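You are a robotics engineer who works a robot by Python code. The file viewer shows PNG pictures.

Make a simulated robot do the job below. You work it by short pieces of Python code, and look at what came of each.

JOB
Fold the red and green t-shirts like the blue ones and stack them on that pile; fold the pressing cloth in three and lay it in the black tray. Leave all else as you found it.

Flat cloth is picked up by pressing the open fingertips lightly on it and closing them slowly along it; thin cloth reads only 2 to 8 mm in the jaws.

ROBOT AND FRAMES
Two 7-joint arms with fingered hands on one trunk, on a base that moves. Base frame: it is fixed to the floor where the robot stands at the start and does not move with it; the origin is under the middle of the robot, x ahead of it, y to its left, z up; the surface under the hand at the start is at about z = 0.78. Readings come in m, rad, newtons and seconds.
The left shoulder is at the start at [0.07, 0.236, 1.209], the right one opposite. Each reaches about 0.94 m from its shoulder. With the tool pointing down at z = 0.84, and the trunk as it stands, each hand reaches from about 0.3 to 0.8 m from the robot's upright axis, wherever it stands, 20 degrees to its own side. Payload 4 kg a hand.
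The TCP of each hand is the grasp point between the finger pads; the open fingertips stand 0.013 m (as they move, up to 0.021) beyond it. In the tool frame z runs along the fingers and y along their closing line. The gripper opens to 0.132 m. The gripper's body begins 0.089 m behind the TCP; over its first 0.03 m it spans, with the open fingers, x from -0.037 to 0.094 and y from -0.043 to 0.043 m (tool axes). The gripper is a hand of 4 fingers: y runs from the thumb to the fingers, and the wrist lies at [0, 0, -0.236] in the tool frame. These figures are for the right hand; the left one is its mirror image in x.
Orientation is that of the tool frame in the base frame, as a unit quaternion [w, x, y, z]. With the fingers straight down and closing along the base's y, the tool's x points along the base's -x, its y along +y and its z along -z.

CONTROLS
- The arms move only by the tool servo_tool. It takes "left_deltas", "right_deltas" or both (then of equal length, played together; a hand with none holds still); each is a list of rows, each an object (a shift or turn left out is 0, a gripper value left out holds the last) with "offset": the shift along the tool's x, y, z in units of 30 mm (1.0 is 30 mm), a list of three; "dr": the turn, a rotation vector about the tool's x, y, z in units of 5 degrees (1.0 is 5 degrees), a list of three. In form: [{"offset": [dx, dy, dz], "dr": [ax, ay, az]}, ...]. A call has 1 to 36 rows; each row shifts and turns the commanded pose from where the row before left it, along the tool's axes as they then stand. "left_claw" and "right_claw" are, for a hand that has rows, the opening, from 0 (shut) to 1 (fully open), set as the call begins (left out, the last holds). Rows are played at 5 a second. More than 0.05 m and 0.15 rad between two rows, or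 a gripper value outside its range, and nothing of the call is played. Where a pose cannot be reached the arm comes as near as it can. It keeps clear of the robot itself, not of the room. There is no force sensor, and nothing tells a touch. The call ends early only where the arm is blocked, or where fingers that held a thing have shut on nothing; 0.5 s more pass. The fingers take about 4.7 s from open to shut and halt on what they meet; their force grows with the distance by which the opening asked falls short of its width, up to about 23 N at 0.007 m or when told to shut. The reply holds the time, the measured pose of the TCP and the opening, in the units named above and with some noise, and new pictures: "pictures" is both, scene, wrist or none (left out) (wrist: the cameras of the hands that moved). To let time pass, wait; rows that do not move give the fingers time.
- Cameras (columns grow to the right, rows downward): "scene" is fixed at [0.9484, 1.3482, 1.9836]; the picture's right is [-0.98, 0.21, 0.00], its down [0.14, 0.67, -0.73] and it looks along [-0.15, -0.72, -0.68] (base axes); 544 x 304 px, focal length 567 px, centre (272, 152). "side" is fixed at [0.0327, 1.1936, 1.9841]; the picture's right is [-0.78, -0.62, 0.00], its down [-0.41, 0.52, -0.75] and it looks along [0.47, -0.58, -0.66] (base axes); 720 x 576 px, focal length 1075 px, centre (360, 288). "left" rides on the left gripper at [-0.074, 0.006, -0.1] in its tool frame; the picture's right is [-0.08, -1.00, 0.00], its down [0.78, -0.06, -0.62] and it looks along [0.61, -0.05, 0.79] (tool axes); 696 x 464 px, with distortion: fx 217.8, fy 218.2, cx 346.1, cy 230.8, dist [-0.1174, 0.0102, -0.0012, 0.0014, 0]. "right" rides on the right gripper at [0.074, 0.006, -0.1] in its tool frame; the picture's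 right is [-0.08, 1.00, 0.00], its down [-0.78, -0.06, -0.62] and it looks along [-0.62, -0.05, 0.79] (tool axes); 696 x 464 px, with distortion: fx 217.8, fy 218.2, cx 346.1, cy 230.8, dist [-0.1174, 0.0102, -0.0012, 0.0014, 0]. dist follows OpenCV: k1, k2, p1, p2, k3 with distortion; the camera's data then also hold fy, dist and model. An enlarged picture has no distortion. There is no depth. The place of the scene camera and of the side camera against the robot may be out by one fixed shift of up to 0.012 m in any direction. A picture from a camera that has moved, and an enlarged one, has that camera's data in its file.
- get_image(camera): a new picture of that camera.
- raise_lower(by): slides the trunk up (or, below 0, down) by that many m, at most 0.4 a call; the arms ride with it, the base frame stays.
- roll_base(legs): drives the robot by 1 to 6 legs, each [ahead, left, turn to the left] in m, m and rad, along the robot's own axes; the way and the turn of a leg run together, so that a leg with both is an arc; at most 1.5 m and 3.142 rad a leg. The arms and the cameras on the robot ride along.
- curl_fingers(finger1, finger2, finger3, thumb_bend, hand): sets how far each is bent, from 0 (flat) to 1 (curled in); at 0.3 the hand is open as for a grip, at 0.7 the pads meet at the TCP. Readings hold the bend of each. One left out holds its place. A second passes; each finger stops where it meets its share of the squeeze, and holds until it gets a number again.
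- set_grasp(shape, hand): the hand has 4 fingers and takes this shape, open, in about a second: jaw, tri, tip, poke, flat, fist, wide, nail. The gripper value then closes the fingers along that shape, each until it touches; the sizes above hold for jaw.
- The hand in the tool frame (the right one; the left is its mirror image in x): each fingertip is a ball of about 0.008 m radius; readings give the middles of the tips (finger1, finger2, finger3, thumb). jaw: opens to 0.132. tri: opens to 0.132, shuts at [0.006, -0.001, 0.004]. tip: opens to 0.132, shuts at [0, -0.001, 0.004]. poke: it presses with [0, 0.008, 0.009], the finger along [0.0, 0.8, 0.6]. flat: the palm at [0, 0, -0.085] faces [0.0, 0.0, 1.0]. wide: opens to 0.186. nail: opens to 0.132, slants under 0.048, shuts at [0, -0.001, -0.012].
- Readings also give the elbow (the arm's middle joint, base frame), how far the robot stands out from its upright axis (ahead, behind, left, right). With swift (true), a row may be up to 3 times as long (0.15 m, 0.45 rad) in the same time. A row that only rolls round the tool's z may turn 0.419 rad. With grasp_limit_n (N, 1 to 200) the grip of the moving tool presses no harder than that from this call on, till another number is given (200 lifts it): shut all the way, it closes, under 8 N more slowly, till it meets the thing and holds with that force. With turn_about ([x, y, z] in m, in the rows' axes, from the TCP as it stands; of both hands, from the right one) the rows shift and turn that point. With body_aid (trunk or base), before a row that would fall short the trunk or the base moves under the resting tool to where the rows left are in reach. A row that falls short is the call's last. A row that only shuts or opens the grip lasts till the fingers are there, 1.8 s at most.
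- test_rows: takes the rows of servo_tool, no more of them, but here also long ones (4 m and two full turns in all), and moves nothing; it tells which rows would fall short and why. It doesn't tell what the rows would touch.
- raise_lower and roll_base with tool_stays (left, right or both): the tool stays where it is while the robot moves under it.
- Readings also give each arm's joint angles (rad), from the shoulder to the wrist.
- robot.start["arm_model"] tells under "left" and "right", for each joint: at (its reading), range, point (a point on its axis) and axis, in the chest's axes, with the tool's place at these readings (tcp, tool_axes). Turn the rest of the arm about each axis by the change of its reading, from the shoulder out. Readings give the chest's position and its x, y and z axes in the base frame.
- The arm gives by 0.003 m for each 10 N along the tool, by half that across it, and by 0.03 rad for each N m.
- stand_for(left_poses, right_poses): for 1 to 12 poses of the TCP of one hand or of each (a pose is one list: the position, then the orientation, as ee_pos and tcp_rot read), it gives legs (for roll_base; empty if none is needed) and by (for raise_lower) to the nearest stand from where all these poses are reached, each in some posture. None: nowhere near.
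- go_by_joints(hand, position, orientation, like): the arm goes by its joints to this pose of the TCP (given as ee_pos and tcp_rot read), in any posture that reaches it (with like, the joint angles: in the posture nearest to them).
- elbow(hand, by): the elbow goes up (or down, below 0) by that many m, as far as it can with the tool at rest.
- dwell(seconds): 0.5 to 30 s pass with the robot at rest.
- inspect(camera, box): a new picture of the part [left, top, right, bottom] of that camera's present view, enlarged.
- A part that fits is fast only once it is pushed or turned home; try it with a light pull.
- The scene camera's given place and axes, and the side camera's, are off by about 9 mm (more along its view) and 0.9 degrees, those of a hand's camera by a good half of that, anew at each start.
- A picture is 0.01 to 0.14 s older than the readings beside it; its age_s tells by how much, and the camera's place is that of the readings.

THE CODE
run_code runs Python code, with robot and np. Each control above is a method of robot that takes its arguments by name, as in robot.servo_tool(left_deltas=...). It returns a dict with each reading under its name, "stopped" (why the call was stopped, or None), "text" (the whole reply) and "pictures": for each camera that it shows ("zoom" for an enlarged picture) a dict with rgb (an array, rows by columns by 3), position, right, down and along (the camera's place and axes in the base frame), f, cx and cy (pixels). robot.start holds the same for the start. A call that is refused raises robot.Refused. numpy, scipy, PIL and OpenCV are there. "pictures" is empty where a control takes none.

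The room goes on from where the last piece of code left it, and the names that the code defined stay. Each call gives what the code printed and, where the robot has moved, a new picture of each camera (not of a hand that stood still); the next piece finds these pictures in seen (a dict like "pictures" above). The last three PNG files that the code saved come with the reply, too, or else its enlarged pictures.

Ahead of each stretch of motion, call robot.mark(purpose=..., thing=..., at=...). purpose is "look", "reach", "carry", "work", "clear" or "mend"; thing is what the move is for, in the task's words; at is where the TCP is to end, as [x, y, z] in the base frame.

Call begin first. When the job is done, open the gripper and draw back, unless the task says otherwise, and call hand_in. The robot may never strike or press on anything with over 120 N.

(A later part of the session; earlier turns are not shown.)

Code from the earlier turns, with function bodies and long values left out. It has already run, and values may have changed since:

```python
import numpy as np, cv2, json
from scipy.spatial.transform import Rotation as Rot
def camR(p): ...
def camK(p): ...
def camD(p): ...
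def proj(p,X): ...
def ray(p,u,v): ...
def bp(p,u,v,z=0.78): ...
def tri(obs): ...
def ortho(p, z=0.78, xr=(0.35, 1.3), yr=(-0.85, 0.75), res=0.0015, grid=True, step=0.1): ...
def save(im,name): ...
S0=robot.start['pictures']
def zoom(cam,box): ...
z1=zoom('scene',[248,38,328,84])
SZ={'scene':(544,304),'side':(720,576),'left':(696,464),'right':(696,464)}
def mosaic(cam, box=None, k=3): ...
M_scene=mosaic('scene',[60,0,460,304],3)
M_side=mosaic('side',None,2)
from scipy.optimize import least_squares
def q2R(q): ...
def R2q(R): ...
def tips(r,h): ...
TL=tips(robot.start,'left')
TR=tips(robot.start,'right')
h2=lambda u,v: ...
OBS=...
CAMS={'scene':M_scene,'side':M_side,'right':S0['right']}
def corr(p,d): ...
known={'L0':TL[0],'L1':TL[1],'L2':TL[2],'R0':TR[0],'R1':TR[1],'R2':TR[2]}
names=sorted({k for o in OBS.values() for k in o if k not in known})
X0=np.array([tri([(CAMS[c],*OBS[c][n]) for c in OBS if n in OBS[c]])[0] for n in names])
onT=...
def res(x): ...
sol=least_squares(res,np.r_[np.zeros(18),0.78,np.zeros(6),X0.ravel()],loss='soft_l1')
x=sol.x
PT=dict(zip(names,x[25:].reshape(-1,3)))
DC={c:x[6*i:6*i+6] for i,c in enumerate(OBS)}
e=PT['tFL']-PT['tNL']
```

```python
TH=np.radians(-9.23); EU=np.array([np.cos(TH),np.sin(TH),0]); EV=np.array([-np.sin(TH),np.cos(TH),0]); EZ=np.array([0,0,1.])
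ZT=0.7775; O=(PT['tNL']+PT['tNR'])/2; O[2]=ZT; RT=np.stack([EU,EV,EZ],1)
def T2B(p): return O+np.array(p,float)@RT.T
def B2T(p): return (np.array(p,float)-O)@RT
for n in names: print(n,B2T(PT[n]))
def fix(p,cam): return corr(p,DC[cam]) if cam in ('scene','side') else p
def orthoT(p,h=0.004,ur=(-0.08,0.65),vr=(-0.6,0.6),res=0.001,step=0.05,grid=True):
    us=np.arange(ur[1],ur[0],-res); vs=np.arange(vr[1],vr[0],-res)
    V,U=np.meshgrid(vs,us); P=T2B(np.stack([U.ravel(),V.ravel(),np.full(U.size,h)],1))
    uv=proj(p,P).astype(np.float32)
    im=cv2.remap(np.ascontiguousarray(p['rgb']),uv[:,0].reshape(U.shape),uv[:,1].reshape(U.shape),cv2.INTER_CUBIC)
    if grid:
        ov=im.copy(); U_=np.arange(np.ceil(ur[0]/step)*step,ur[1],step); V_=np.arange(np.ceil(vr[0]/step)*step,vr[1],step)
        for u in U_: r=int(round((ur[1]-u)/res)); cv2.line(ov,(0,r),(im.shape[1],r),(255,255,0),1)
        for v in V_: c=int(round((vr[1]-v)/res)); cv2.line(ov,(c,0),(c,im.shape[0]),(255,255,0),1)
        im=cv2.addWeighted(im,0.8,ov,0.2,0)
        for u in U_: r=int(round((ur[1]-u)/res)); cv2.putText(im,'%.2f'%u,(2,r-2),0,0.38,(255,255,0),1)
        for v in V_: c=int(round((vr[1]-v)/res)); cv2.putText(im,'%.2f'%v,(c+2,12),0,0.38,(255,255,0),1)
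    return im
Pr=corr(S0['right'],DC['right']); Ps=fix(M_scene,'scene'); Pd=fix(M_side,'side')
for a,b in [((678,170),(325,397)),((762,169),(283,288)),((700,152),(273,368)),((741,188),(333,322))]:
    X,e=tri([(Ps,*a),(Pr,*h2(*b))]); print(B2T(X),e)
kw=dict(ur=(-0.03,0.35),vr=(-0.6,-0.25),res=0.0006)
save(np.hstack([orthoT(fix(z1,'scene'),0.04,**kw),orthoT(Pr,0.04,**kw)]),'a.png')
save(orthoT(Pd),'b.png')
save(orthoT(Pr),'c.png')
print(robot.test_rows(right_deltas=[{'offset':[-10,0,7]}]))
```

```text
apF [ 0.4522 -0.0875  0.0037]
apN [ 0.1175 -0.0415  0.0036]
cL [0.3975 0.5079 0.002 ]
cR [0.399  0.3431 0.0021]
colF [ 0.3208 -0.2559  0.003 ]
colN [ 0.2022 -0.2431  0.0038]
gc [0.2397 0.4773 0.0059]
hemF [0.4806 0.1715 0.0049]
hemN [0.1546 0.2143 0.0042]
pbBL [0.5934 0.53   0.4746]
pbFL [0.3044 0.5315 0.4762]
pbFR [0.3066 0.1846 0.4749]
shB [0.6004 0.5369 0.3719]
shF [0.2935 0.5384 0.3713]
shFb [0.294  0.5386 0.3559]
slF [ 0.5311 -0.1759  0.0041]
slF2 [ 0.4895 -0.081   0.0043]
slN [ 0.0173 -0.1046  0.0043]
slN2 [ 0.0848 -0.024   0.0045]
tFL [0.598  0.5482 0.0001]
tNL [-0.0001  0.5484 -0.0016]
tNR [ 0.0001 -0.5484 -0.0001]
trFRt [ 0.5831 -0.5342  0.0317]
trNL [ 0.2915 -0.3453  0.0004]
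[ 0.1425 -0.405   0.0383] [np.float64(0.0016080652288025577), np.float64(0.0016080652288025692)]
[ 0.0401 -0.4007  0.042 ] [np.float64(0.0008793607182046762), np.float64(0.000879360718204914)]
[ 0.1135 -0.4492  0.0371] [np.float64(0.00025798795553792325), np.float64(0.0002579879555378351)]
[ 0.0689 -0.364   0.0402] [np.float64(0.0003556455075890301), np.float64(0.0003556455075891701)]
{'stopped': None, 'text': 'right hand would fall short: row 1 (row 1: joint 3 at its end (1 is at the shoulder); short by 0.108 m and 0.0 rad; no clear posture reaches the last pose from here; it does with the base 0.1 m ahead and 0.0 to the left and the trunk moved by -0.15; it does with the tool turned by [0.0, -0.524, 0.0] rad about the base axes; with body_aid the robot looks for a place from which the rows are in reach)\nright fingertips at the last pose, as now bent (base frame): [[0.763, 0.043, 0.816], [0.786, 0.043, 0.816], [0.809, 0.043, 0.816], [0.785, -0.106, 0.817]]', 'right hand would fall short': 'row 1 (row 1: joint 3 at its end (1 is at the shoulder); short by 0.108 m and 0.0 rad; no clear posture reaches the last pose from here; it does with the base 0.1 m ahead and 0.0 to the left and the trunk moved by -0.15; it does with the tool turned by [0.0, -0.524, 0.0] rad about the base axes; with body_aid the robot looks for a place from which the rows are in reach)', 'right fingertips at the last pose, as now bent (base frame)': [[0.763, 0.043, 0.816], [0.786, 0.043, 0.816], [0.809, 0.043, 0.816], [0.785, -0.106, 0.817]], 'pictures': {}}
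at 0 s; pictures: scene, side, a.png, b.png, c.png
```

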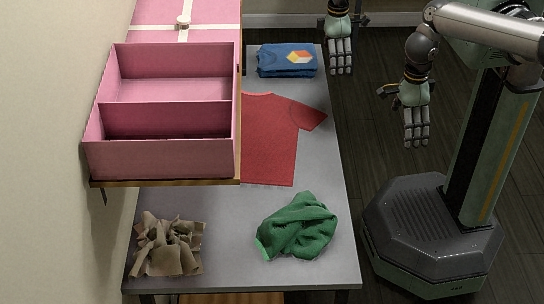

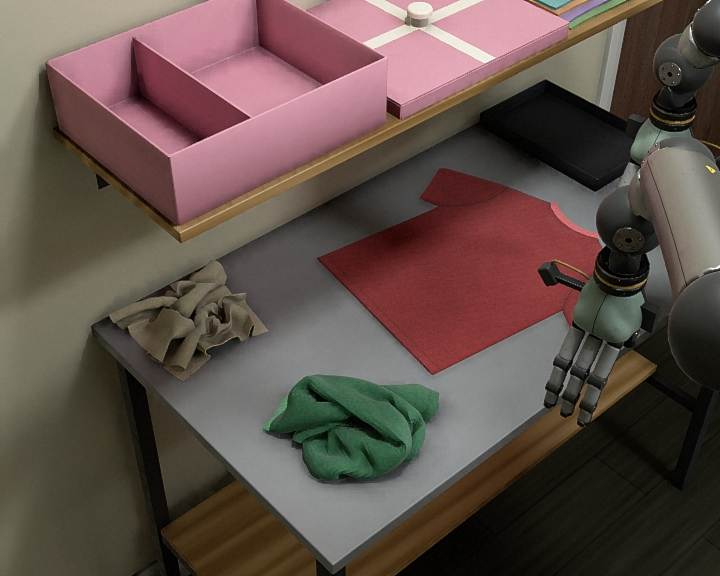

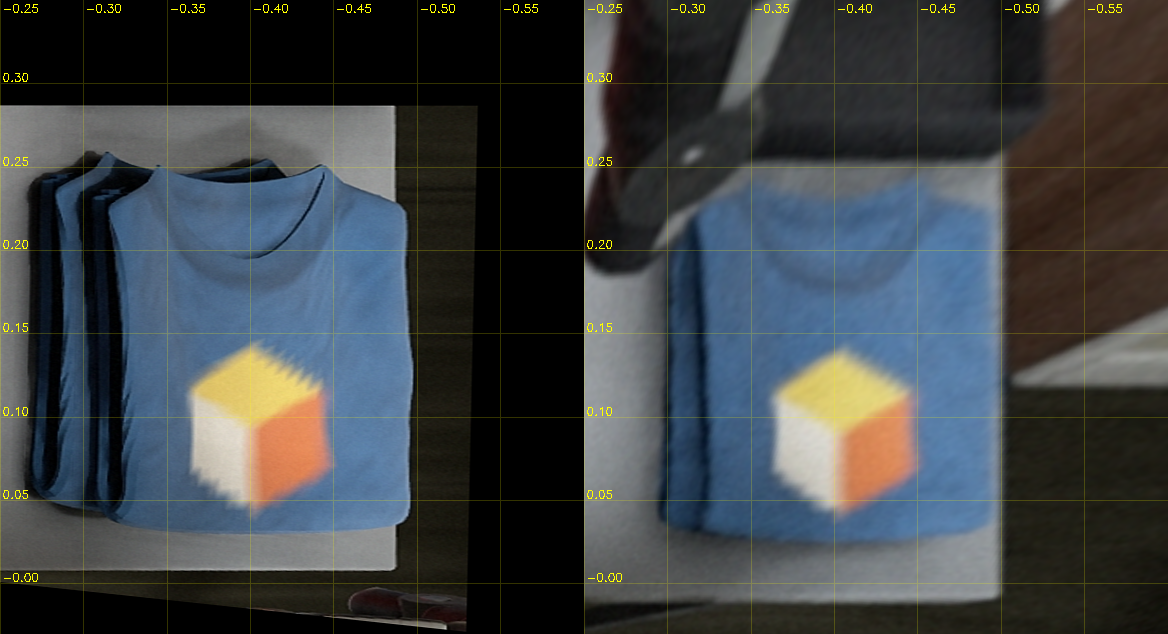

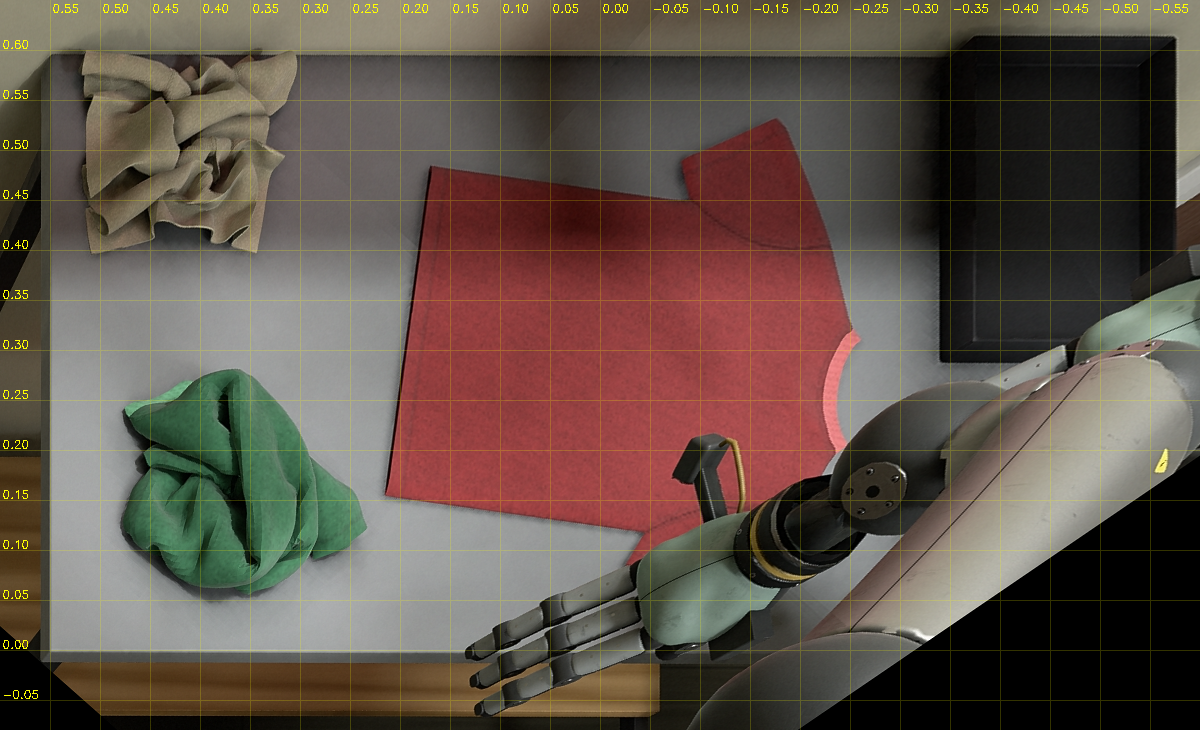

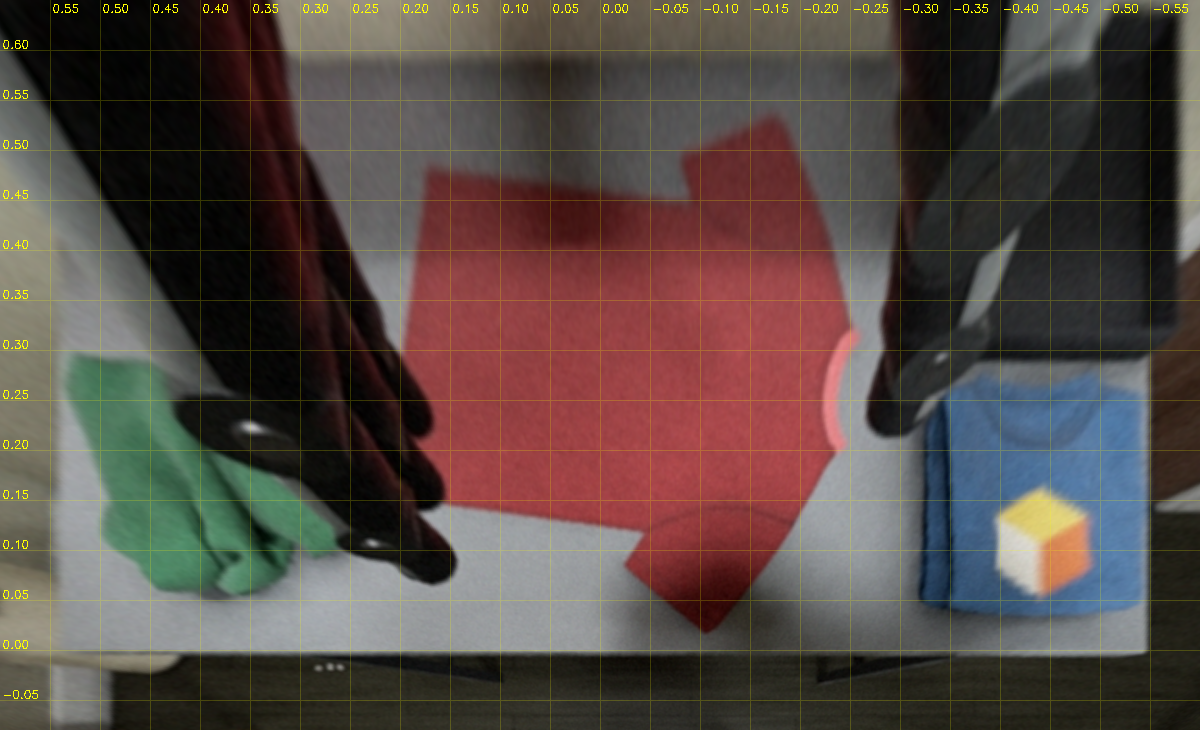

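```python
for nm,uv,z in [('foot NR',(1362,980),0.0),('low shelf RF',(1313,738),0.2),('low shelf RF',(1313,738),0.25),('low shelf RF',(1313,738),0.3),('low shelf LB',(322,1058),0.2),('low shelf LB',(322,1058),0.3)]:
    print(nm,z,B2T(bp(Pd,*uv,z)))
print('foot right cam',B2T(bp(Pr,*h2(505,176),0)),B2T(bp(Pr,*h2(932,220),0)))
print('base front',bp(Pr,*h2(640,70),0.03),bp(Pr,*h2(755,62),0.03))
AM=robot.start['arm_model']
def chest_of(r): return np.array(r['chest position']),np.array(r['chest axes']).T
def fk(h,q,ch):
    m=AM[h]; R=np.eye(3); t=np.zeros(3); pts=[];axs=[]
    for i in range(7):
        p=R@np.array(m['point'][i])+t; a=R@np.array(m['axis'][i]); a/=np.linalg.norm(a)
        pts.append(p);axs.append(a)
        Ri=Rot.from_rotvec(a*(q[i]-m['at'][i])).as_matrix(); R=Ri@R; t=Ri@(t-p)+p
    tcp=R@np.array(m['tcp'])+t; TRm=R@np.array(m['tool_axes']).T
    cp,cR=ch
    return cR@tcp+cp,cR@TRm,np.array(pts)@cR.T+cp,np.array(axs)@cR.T
for h in ('left','right'):
    p,R,pts,axs=fk(h,robot.start[h+'_joint angles'],chest_of(robot.start)); print(h,p,robot.start[h+'_ee_pos']); print(np.linalg.norm(np.diff(pts,axis=0),axis=1))
    p,R,pts,axs=fk(h,np.zeros(7),(np.zeros(3),np.eye(3))); print(p,'\n',pts,'\n',axs,'\n',R)
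```

```text
foot NR 0.0 [ 0.0235 -0.5066 -0.7775]
low shelf RF 0.2 [ 0.2016 -0.5919 -0.5775]
low shelf RF 0.25 [ 0.1787 -0.5455 -0.5275]
low shelf RF 0.3 [ 0.1558 -0.4992 -0.4775]
low shelf LB 0.2 [ 0.5858  0.5039 -0.5775]
low shelf LB 0.3 [ 0.5184  0.5351 -0.4775]
foot right cam [ 0.0287 -0.5107 -0.7775] [ 0.0325  0.5074 -0.7775]
base front [ 0.2593 -0.1175  0.03  ] [0.2626 0.114  0.03  ]
left [0.3783 0.2991 1.0269] [0.3812, 0.3002, 1.0249]
[0.0732 0.1042 0.2452 0.2819 0.0785 0.055 ]
[ 0.0694  0.2352 -0.9415] 
 [[ 0.0663  0.1608  0.0007]
 [ 0.0663  0.234   0.0008]
 [ 0.0666  0.2342 -0.1034]
 [ 0.0988  0.2346 -0.3465]
 [ 0.0683  0.2349 -0.6267]
 [ 0.0686  0.235  -0.7052]
 [ 0.0688  0.235  -0.7602]] 
 [[ 0.     -1.     -0.0012]
 [ 1.     -0.      0.0031]
 [-0.0031 -0.0011  1.    ]
 [ 0.     -1.     -0.0011]
 [ 1.     -0.      0.0032]
 [ 0.     -1.     -0.0012]
 [-0.0032 -0.0012  1.    ]] 
 [[ 0.0001  1.      0.0032]
 [ 1.      0.      0.0012]
 [ 0.0013  0.0033 -1.    ]]
right [ 0.4832 -0.029   1.0316] [0.4863, -0.0282, 1.0298]
[0.0733 0.1042 0.2452 0.2819 0.0785 0.055 ]
[ 0.0692 -0.2358 -0.9422] 
 [[ 0.0663 -0.1637  0.0003]
 [ 0.0663 -0.237   0.0002]
 [ 0.0666 -0.2369 -0.104 ]
 [ 0.0988 -0.2366 -0.347 ]
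 [ 0.0683 -0.2362 -0.6273]
 [ 0.0685 -0.2361 -0.7058]
 [ 0.0686 -0.236  -0.7608]] 
 [[ 0.     -1.     -0.0012]
 [-1.      0.     -0.003 ]
 [ 0.003   0.0012 -1.    ]
 [-0.0001 -1.     -0.0012]
 [-1.      0.0001 -0.003 ]
 [-0.0001 -1.     -0.0013]
 [ 0.003   0.0013 -1.    ]] 
 [[ 0.0001  1.      0.003 ]
 [ 1.     -0.0001  0.0013]
 [ 0.0013  0.003  -1.    ]]
at 0 s; pictures: none, as the robot has not moved
```

```python
from scipy.interpolate import CubicSpline, PchipInterpolator
from scipy.spatial.transform import Slerp
def ori(psi,lean=(0,0)):
    # tool down, fingers' side (y) at psi deg from +u; wrist leaning by |lean| deg toward lean (table axes)
    a=np.radians(psi); y=np.array([np.cos(a),np.sin(a),0]); z=np.array([0,0,-1.]); R=np.stack([np.cross(y,z),y,z],1)
    L=np.radians(np.array([lean[0],lean[1],0.])); return RT@Rot.from_rotvec(np.cross([0,0,1.],L)).as_matrix()@R
LAST=robot.start
def meas(h,r=None):
    r=r or LAST; return np.array(r[h+'_ee_pos']),q2R(r[h+'_tcp_rot'])
CMD={h:meas(h) for h in ('left','right')}
def W(p,psi,lean=(0,0)): return (T2B(p),ori(psi,lean))
def path(h,wps,n,ts=None,ease=True):
    P=[CMD[h]]+list(wps); pos=np.array([p[0] for p in P]); rots=Rot.from_matrix([p[1] for p in P])
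    if ts is None:
        d=np.maximum(np.linalg.norm(np.diff(pos,axis=0),axis=1)/0.05,(rots[:-1].inv()*rots[1:]).magnitude()/0.2)+1e-6
        ts=np.r_[0,np.cumsum(d)]
    ts=np.array(ts,float); ts=ts/ts[-1]
    s=np.arange(1,n+1)/n
    if ease:
        w=np.minimum(1,np.minimum(np.arange(n)+0.7,n-np.arange(n)-0.3)/2.5); s=np.cumsum(w)/w.sum()
    s=np.clip(s,0,1)
    pp=PchipInterpolator(ts,pos)(s); RR=Slerp(ts,rots)(s).as_matrix()
    return list(zip(pp,RR))
def rows_of(h,poses):
    p,R=CMD[h]; rows=[]
    for p2,R2 in poses:
        rows.append({'offset':[float(v) for v in R.T@(p2-p)/0.03],'dr':[float(v) for v in np.degrees(Rot.from_matrix(R.T@R2).as_rotvec())/5]}); p,R=p2,R2
    return rows
def rowmax(rows): return max(np.linalg.norm(r['offset'])*0.03 for r in rows),max(np.radians(np.linalg.norm(r['dr'])*5) for r in rows)
# clearance of the arm from the shelf and what stands on it
def dbox(P,lo,hi): return np.linalg.norm(np.maximum(np.maximum(np.array(lo)-P,P-np.array(hi)),0),axis=-1)
def arm_balls(h,q,ch):
    p,R,pts,axs=fk(h,q,ch); B=[]
    for a,b,r in [(pts[1],pts[3],0.065),(pts[3],pts[4],0.052),(pts[4],pts[5],0.047),(pts[5],p-R[:,2]*0.11,0.046)]:
        for t in np.linspace(0,1,7): B.append(np.r_[a+(b-a)*t,r])
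    sx=1 if h=='right' else -1
    B.append(np.r_[p+R@np.array([0.08*sx,0.006,-0.108]),0.022]); B.append(np.r_[p+R@np.array([-0.048*sx,0,-0.135]),0.025])
    return np.array(B)
def shelf_clear(h,q,ch):
    B=arm_balls(h,q,ch); P=B2T(B[:,:3])
    return float((np.minimum(dbox(P,[0.293,-0.7,0.355],[0.6,0.54,0.40]),dbox(P,[0.30,0.18,0.37],[0.6,0.535,0.48]))-B[:,3]).min())
def report(r,hs=('left','right')):
    if r['stopped']: print('STOPPED',r['stopped'])
    for h in hs:
        p,R=meas(h,r); e=(p-CMD[h][0])@RT; ea=np.degrees(Rot.from_matrix(R@CMD[h][1].T).magnitude())
        print(h,'tcp',B2T(p),'err',(e*1000).round(1),'%.1fdeg'%ea,'gap',r[h+'_finger_gap'],'tips h',(B2T(tips(r,h))[:,2]*1000).round(1),'shelf %.3f'%shelf_clear(h,r[h+'_joint angles'],chest_of(r)))
        print('    q',r[h+'_joint angles'],'elbow',B2T(r[h+'_elbow']).round(3))
def play(L=None,R=None,lc=None,rc=None,test=False,quiet=False,**kw):
    global LAST
    a={}
    if L is not None: a['left_deltas']=rows_of('left',L)
    if R is not None: a['right_deltas']=rows_of('right',R)
    if test:
        print([np.round(rowmax(v),3) for v in a.values()]); t=robot.test_rows(**a); print(t['text']); return t
    if lc is not None: a['left_claw']=float(lc/0.132)
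    if rc is not None: a['right_claw']=float(rc/0.132)
    r=robot.servo_tool(**a,**kw); LAST=r
    if L is not None: CMD['left']=L[-1]
    if R is not None: CMD['right']=R[-1]
    hs=[h for h,x in (('left',L),('right',R)) if x is not None]
    if not quiet or r['stopped']: report(r,hs)
    if r['stopped']:
        for h in hs: CMD[h]=meas(h)
        raise RuntimeError('stopped: '+str(r['stopped']))
    return r
def mark(purpose,thing,p): robot.mark(purpose=purpose,thing=thing,at=[float(v) for v in T2B(p)])
H0=np.array([0.3176,0.193]); A0=np.array([-0.1258,-0.992]); B0=np.array([0.992,-0.1258])
def SP(s,t,h,fr=None):
    H,A,B=fr or (H0,A0,B0); return np.r_[H+s*A+t*B,h]
pl=SP(0.032,-0.129,0.045); pr=SP(0.327,-0.207,0.045); print(pl,pr,T2B(pl),T2B(pr))
Lp=path('left',[W(pl+[-0.03,0.01,0.05],160),W(pl,172.8)],16); Rp=path('right',[W(pr+[0,0,0.05],160),W(pr,172.8)],16)
play(Lp,Rp,test=True)
```

```text
[0.1856 0.1775 0.045 ] [ 0.0711 -0.1053  0.045 ] [0.6888 0.1974 0.8225] [ 0.5304 -0.0634  0.8225]
[array([0.032, 0.106]), array([0.021, 0.092])]
every row is in reach
left fingertips at the last pose, as now bent (base frame): [[0.623, 0.239, 0.819], [0.617, 0.217, 0.819], [0.61, 0.195, 0.819], [0.76, 0.175, 0.82]]
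right fingertips at the last pose, as now bent (base frame): [[0.452, -0.065, 0.818], [0.459, -0.043, 0.818], [0.465, -0.021, 0.818], [0.602, -0.085, 0.819]]
at 0 s; pictures: scene, side
```

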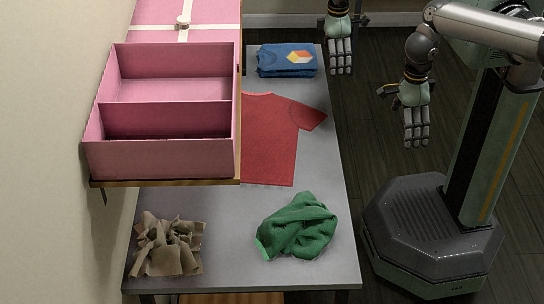

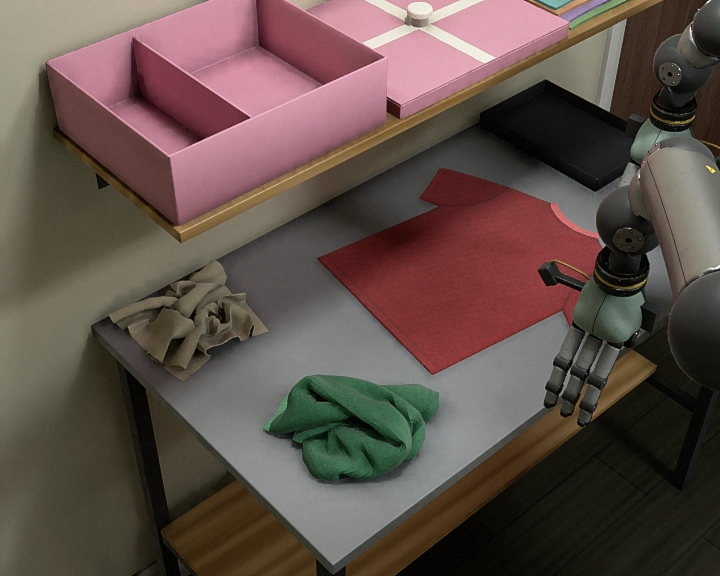

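```python
pl=SP(0.032,-0.130,0.045); pr=SP(0.327,-0.208,0.045)
Lp=path('left',[W(pl+[-0.03,0.01,0.05],160),W(pl,172.8)],17); Rp=path('right',[W(pr+[0,0,0.05],160),W(pr,172.8)],17)
mark('reach','red t-shirt',pr)
r=play(Lp,Rp,lc=0.038,rc=0.038)
print(r['left_fingertips'],r['right_fingertips'],r['left_bend'],r['chest position'],r['clock'])
```

```text
left tcp [0.1856 0.1761 0.0452] err [ 1.  -1.5  0.2] 0.4deg gap 0.0382 tips h [39.6 39.9 41.  42.3] shelf 0.077
    q [1.667, 0.188, -2.231, 0.843, -1.121, 0.489, -1.119] elbow [-0.096  0.211  0.446]
right tcp [ 0.0694 -0.1064  0.0444] err [-0.7 -1.1 -0.6] 0.2deg gap 0.0376 tips h [39.8 39.1 38.6 41.3] shelf 0.190
    q [1.852, 0.195, -2.229, 1.646, -0.953, 0.232, 0.147] elbow [-0.016 -0.337  0.511]
[[-0.0233, 0.0264, 0.0056], [0.0002, 0.0274, 0.0054], [0.0233, 0.027, 0.0044], [-0.0003, -0.0295, 0.0028]] [[0.0234, 0.0276, 0.0047], [-0.0006, 0.0264, 0.0054], [-0.0226, 0.027, 0.0059], [0.0, -0.0294, 0.003]] [0.59, 0.59, 0.59, 0.58] [0.0055, 0.0003, 1.2101] 3.9
at 4 s; pictures: scene, right, left, side
```

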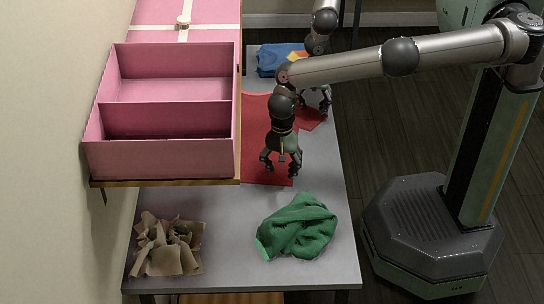

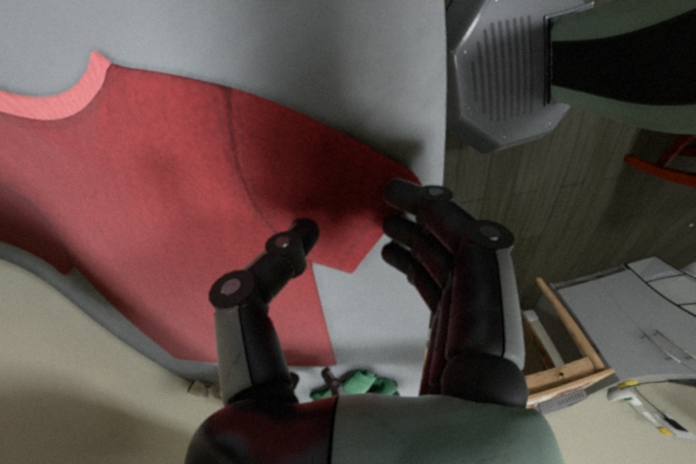

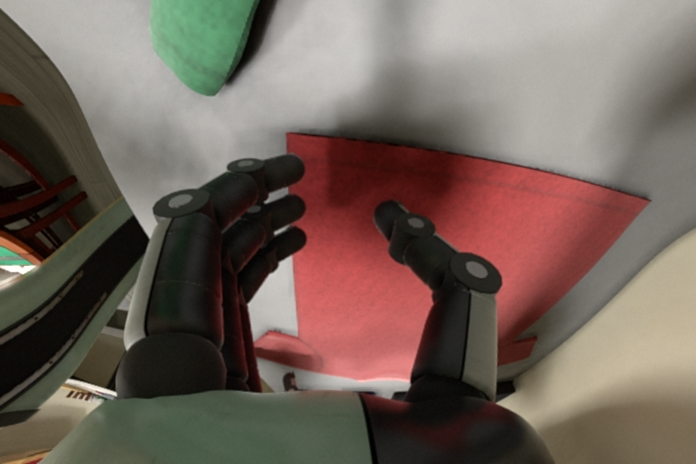

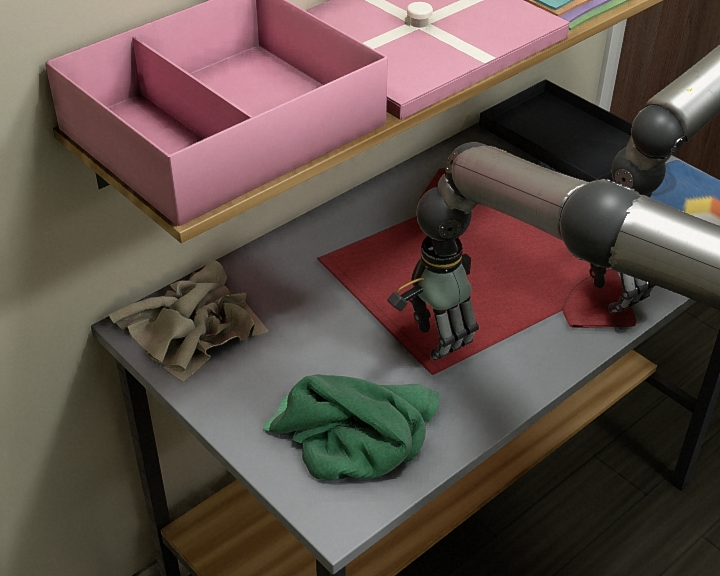

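```python
def handcorr(p,cam):
    return p
pL,pR=seen['left'],seen['right']
for nm,p,uv in [('hemN',pL,(287,133)),('hemF',pL,(651,200)),('slN2',pR,(351,273)),('apN',pR,(313,262)),('colN',pR,(95,51))]:
    print(nm,B2T(bp(p,*uv,ZT+0.004)),'was',B2T(PT[nm]))
X,e=tri([(pL,287,133),(Pd,866,749),(Ps,698,559)]); print(B2T(X),e)
X,e=tri([(pR,351,273),(Pr,*h2(749,347)),(Ps,751,396)]); print(B2T(X),e)
def spots(im,pts,ur,vr,res,col=(0,255,255)):
    for p in pts: cv2.circle(im,(int(round((vr[1]-p[1])/res)),int(round((ur[1]-p[0])/res))),int(0.004/res),col,1)
    return im
kw=dict(ur=(0.08,0.3),vr=(0.05,0.3),res=0.0005); a=spots(orthoT(pL,**kw),B2T(tips(LAST,'left')),**kw)
kw=dict(ur=(-0.02,0.2),vr=(-0.23,0.02),res=0.0005); b=spots(orthoT(pR,**kw),B2T(tips(LAST,'right')),**kw)
save(np.hstack([a[:440],b[:440]]),'a.png')
```

```text
hemN [0.1504 0.2191 0.004 ] was [0.1546 0.2143 0.0042]
hemF [0.4911 0.1654 0.004 ] was [0.4806 0.1715 0.0049]
slN2 [ 0.0818 -0.0187  0.004 ] was [ 0.0848 -0.024   0.0045]
apN [ 0.1135 -0.0408  0.004 ] was [ 0.1175 -0.0415  0.0036]
colN [ 0.2011 -0.2395  0.004 ] was [ 0.2022 -0.2431  0.0038]
[0.1528 0.219  0.009 ] [np.float64(0.0015943300750787689), np.float64(0.0016671116029391988), np.float64(0.0020484912630258276)]
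[ 0.083  -0.0231  0.0068] [np.float64(0.0020214400720081163), np.float64(0.0020846884115236753), np.float64(0.0011013346961702467)]
at 4 s; pictures: a.png
```

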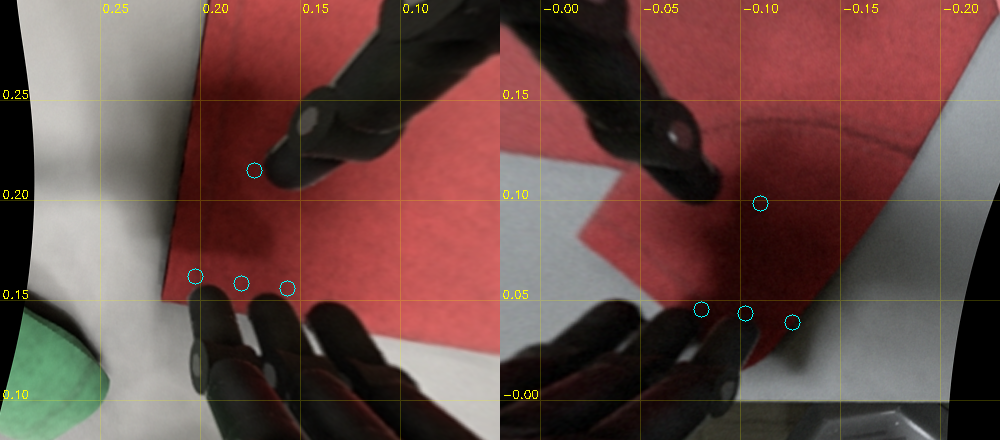

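```python
pl=SP(0.031,-0.130,0.021); pr=SP(0.327,-0.208,0.021)
mark('reach','red t-shirt',pr)
r=play(path('left',[W(pl,172.8,(2,0))],4),path('right',[W(pr,172.8,(2,0))],4))
print(r['left_fingertips'],r['right_fingertips'],r['left_bend'],r['right_bend'])
a=zoom('left',[230,100,470,260]); b=zoom('right',[250,130,490,290]); c=zoom('side',[390,290,500,378])
```

```text
left tcp [0.1842 0.177  0.0225] err [-0.5 -1.6  1.5] 0.3deg gap 0.0382 tips h [17.6 18.  19.2 18.7] shelf 0.071
    q [1.597, 0.134, -2.232, 0.707, -1.154, 0.518, -1.192] elbow [-0.091  0.194  0.422]
right tcp [ 0.0683 -0.1062  0.0215] err [-1.8 -1.   0.5] 0.1deg gap 0.0376 tips h [17.8 17.  16.4 17.5] shelf 0.185
    q [1.794, 0.188, -2.229, 1.592, -0.951, 0.234, 0.112] elbow [-0.012 -0.334  0.489]
[[-0.0233, 0.0264, 0.0056], [0.0002, 0.0274, 0.0054], [0.0233, 0.027, 0.0044], [-0.0003, -0.0295, 0.0028]] [[0.0234, 0.0276, 0.0047], [-0.0006, 0.0264, 0.0054], [-0.0226, 0.027, 0.0059], [0.0, -0.0294, 0.003]] [0.59, 0.59, 0.59, 0.58] [0.59, 0.59, 0.59, 0.59]
at 6 s; pictures: scene, right, left, side, 039_zoom.png, 040_zoom.png, 041_zoom.png
```

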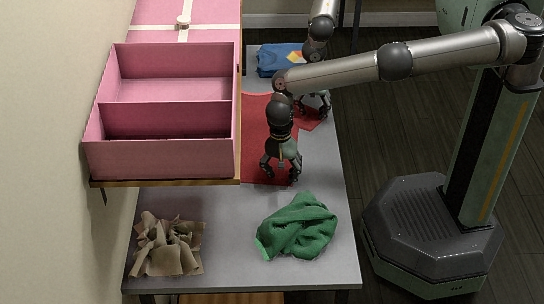

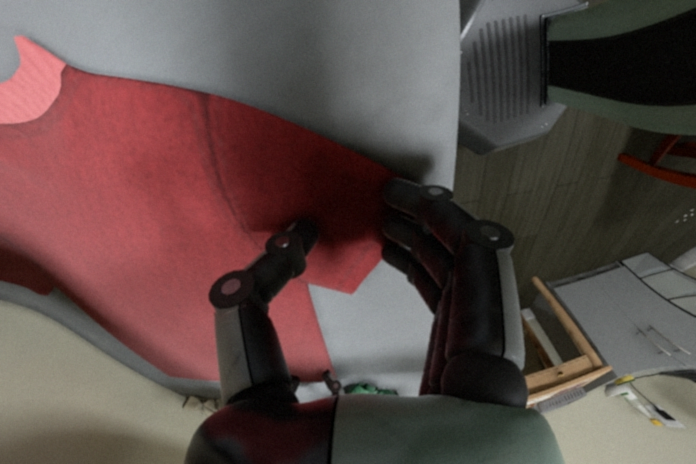

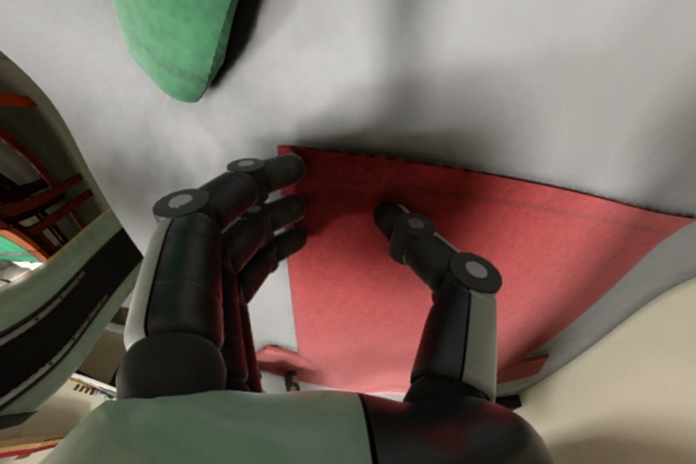

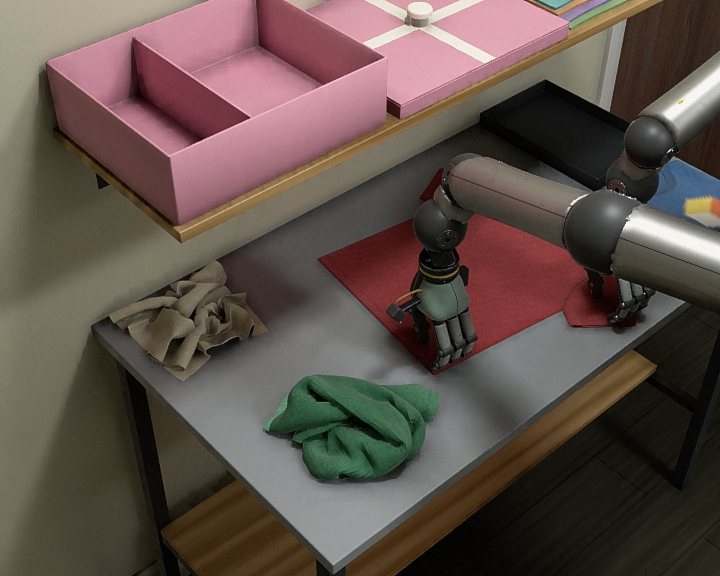

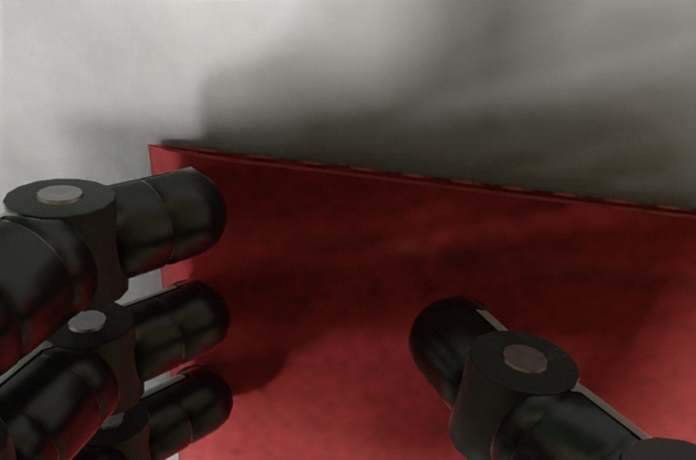

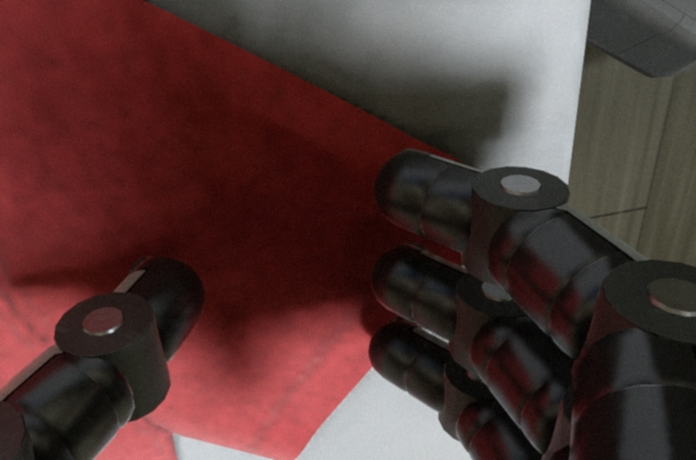

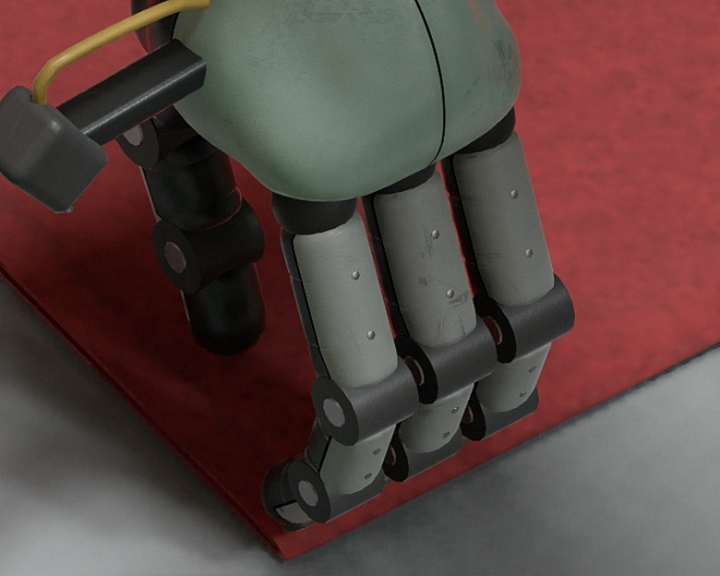

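```python
pl=SP(0.031,-0.130,0.012); pr=SP(0.327,-0.207,0.012)
r=play(path('left',[W(pl,172.8,(2,0))],3),path('right',[W(pr,172.8,(2,0))],3))
print(r['left_fingertips'],r['right_fingertips'],r['left_bend'],r['right_bend'])
a=zoom('left',[230,100,470,260]); b=zoom('right',[250,130,490,290])
```

```text
left tcp [0.1857 0.1764 0.0206] err [ 0.9 -2.2  8.6] 0.8deg gap 0.038 tips h [15.4 15.8 16.9 17.4] shelf 0.074
    q [1.588, 0.134, -2.229, 0.698, -1.14, 0.511, -1.19] elbow [-0.091  0.193  0.419]
right tcp [ 0.0709 -0.106   0.0168] err [-0.2 -0.7  4.8] 0.4deg gap 0.0378 tips h [12.9 12.2 11.6 12.2] shelf 0.184
    q [1.78, 0.183, -2.232, 1.569, -0.946, 0.232, 0.101] elbow [-0.011 -0.332  0.484]
[[-0.0233, 0.0264, 0.0056], [0.0002, 0.0274, 0.0054], [0.0233, 0.027, 0.0044], [0.0008, -0.0273, 0.0026]] [[0.0234, 0.0276, 0.0047], [-0.0006, 0.0264, 0.0054], [-0.0226, 0.027, 0.0059], [-0.0011, -0.0284, 0.0038]] [0.58, 0.59, 0.59, 0.59] [0.59, 0.59, 0.59, 0.58]
at 7 s; pictures: scene, right, side, 044_zoom.png, 045_zoom.png
```

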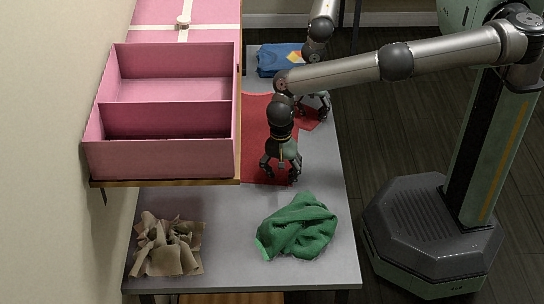

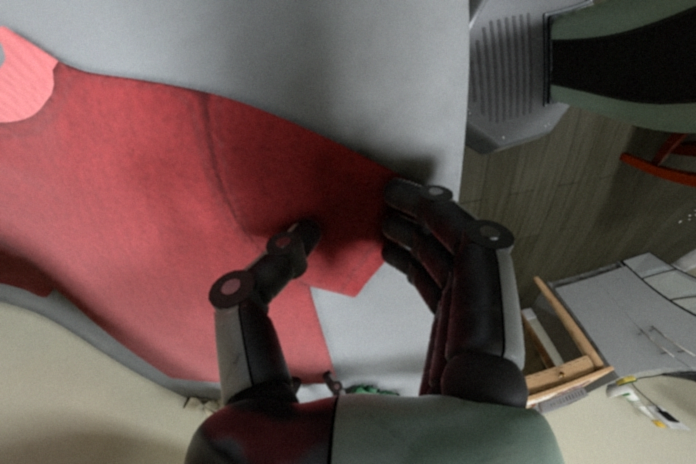

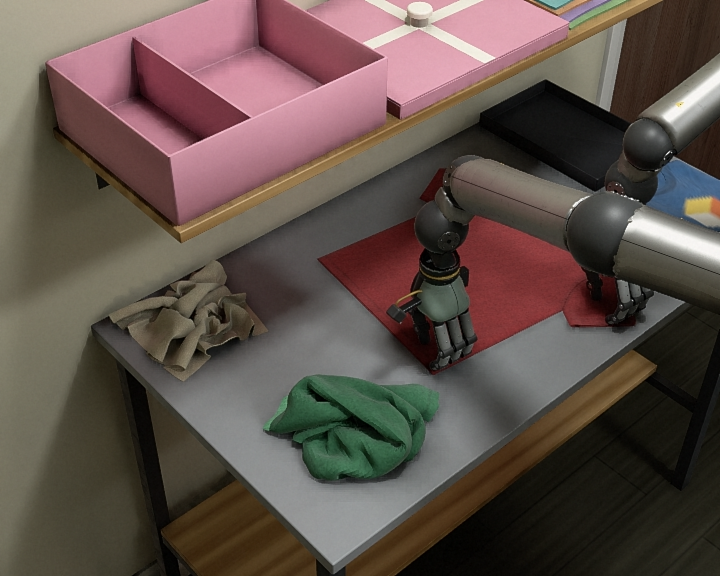

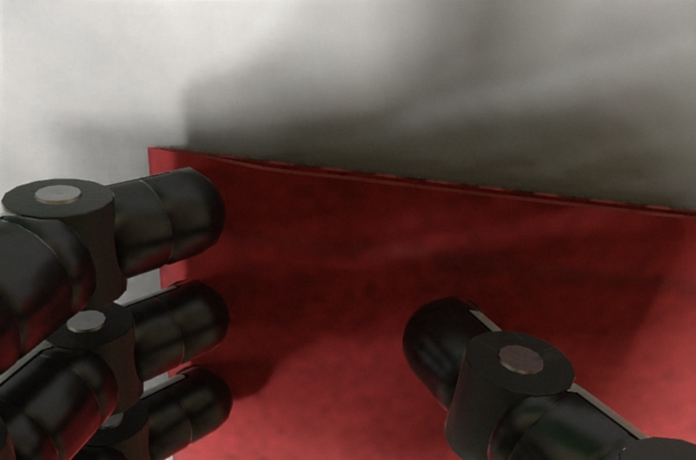

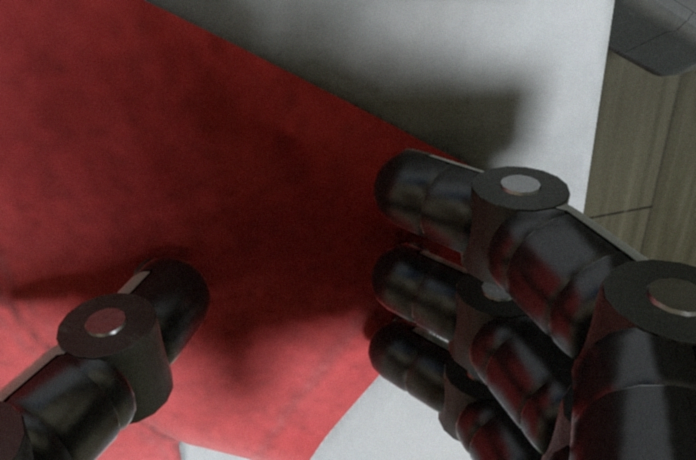

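```python
pl0=SP(0.031,-0.129,0.0185); pr0=SP(0.327,-0.206,0.0145)
pl=SP(0.031,-0.117,0.0185); pr=SP(0.327,-0.194,0.0145)
Lp=path('left',[W(pl0,172.8,(2,-1.2)),W(pl,172.8,(2,-1.2)),W(pl,172.8,(2,-1.2))],9,ts=[0,1,7,9],ease=False)
Rp=path('right',[W(pr0,172.8,(2,0)),W(pr,172.8,(2,0)),W(pr,172.8,(2,0))],9,ts=[0,1,7,9],ease=False)
r=play(Lp,Rp,lc=0,rc=0)
print(r['left_fingertips'],r['right_fingertips'],r['left_bend'],r['right_bend'])
a=zoom('left',[230,100,470,260]); b=zoom('right',[250,130,490,290]); c=zoom('side',[390,290,500,378])
```

```text
left tcp [0.1975 0.1752 0.022 ] err [-0.1 -1.7  3.5] 0.2deg gap 0.0 tips h [20.3 15.3 17.4 19. ] shelf 0.063
    q [1.56, 0.028, -2.347, 0.525, -1.145, 0.642, -1.222] elbow [-0.086  0.159  0.406]
right tcp [ 0.083  -0.1075  0.0175] err [-1.  -0.5  3. ] 0.2deg gap 0.0 tips h [15.3 11.7 15.  14.6] shelf 0.172
    q [1.778, 0.178, -2.238, 1.525, -0.948, 0.264, 0.068] elbow [-0.011 -0.331  0.485]
[[-0.0229, -0.0038, 0.0019], [-0.0004, 0.0085, 0.007], [0.0228, -0.0009, 0.0043], [-0.0004, -0.01, 0.0027]] [[0.0233, -0.0046, 0.0021], [0.0001, 0.0077, 0.0061], [-0.0226, -0.0043, 0.0023], [-0.0001, -0.0098, 0.0025]] [0.75, 0.69, 0.74, 0.7] [0.75, 0.7, 0.75, 0.69]
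at 9 s; pictures: scene, right, left, side, 048_zoom.png, 049_zoom.png, 050_zoom.png
```

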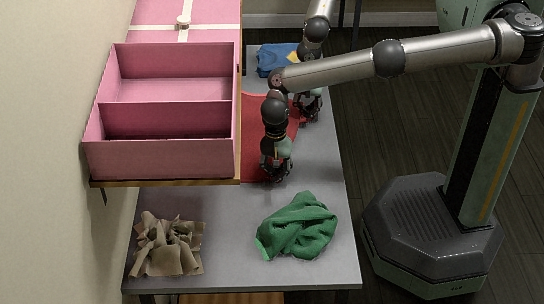

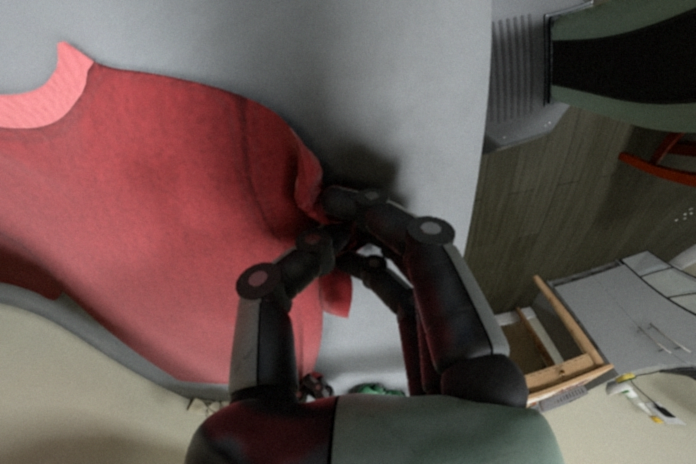

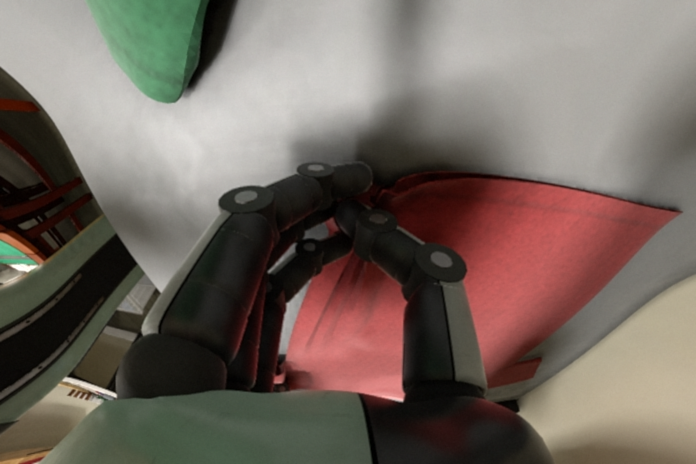

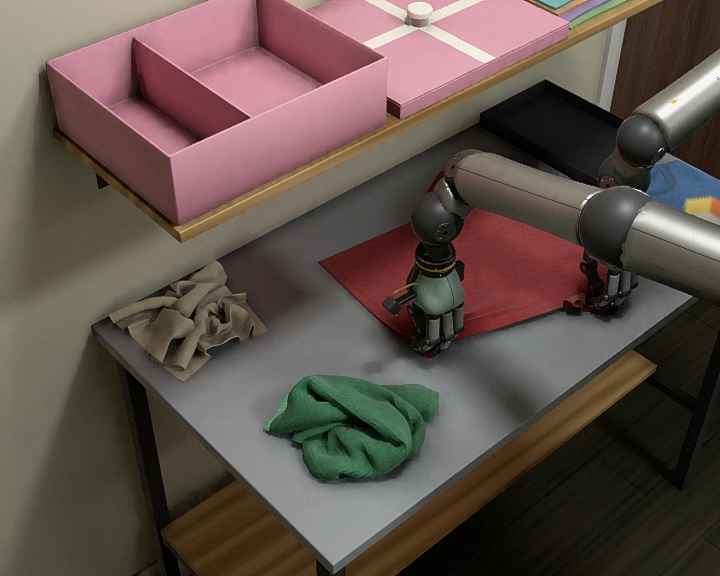

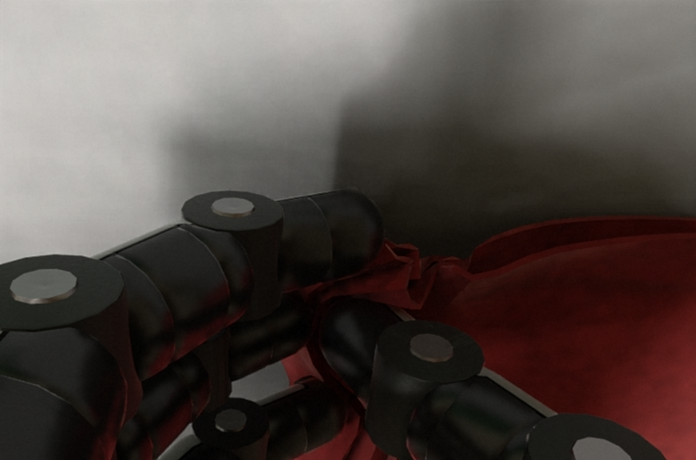

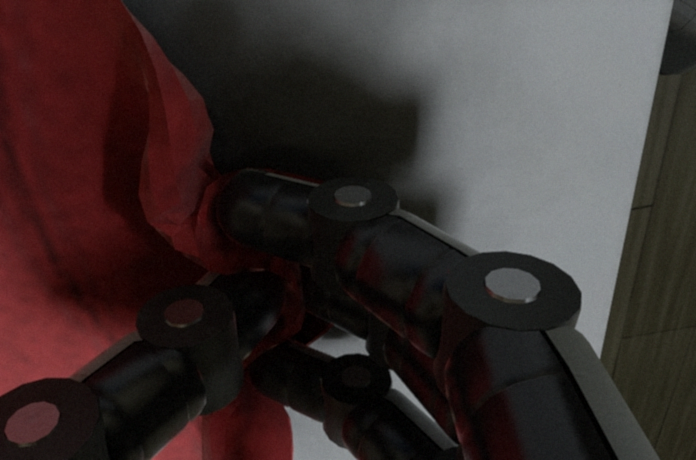

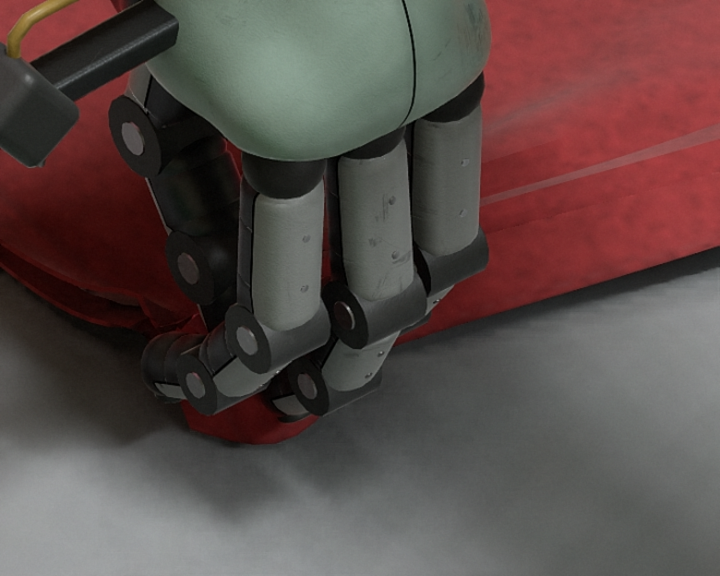

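```python
FR1=(np.array([0.125,0.195]),np.array([0,-1.]),np.array([1.,0]))
l0=B2T(CMD['left'][0]); r0=B2T(CMD['right'][0])
l1=SP(0.031,-0.113,0.04,FR1); r1=SP(0.327,-0.190,0.038,FR1)
mark('work','red t-shirt',r1)
def mix(a,b,f,h): p=np.array(a)+(np.array(b)-a)*f; p[2]=h; return p
r=play(path('left',[W(mix(l0,l1,0.03,0.032),173,(2,0)),W(mix(l0,l1,0.25,0.04),174.6,(2,0))],6),path('right',[W(mix(r0,r1,0.03,0.029),173,(2,0)),W(mix(r0,r1,0.25,0.038),174.6,(2,0))],6))
print(r['left_fingertips'],r['right_fingertips'])
a=zoom('left',[230,100,470,260]); b=zoom('right',[250,130,490,290]); c=zoom('side',[380,200,680,440])
```

```text
left tcp [0.15   0.1727 0.0412] err [-1.2 -1.   1.2] 0.0deg gap 0.0 tips h [40.6 32.2 40.  43.2] shelf 0.098
    q [1.663, 0.297, -2.101, 1.028, -1.203, 0.346, -1.061] elbow [-0.108  0.245  0.447]
right tcp [ 0.0455 -0.1136  0.0395] err [-1.3 -0.4  1.5] 0.1deg gap 0.0 tips h [40.5 31.7 38.7 38.9] shelf 0.204
    q [1.833, 0.236, -2.196, 1.71, -0.981, 0.209, 0.133] elbow [-0.014 -0.351  0.503]
[[-0.0226, -0.0103, 0.0002], [0.0001, 0.0136, 0.0095], [0.0224, -0.0098, 0.0009], [-0.0004, 0.0028, -0.0019]] [[0.0228, -0.0089, -0.0012], [0.0001, 0.012, 0.0082], [-0.023, -0.0071, 0.0004], [0.0004, -0.0051, 0.0004]]
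at 12 s; pictures: scene, right, left, side, 053_zoom.png, 054_zoom.png, 055_zoom.png
```

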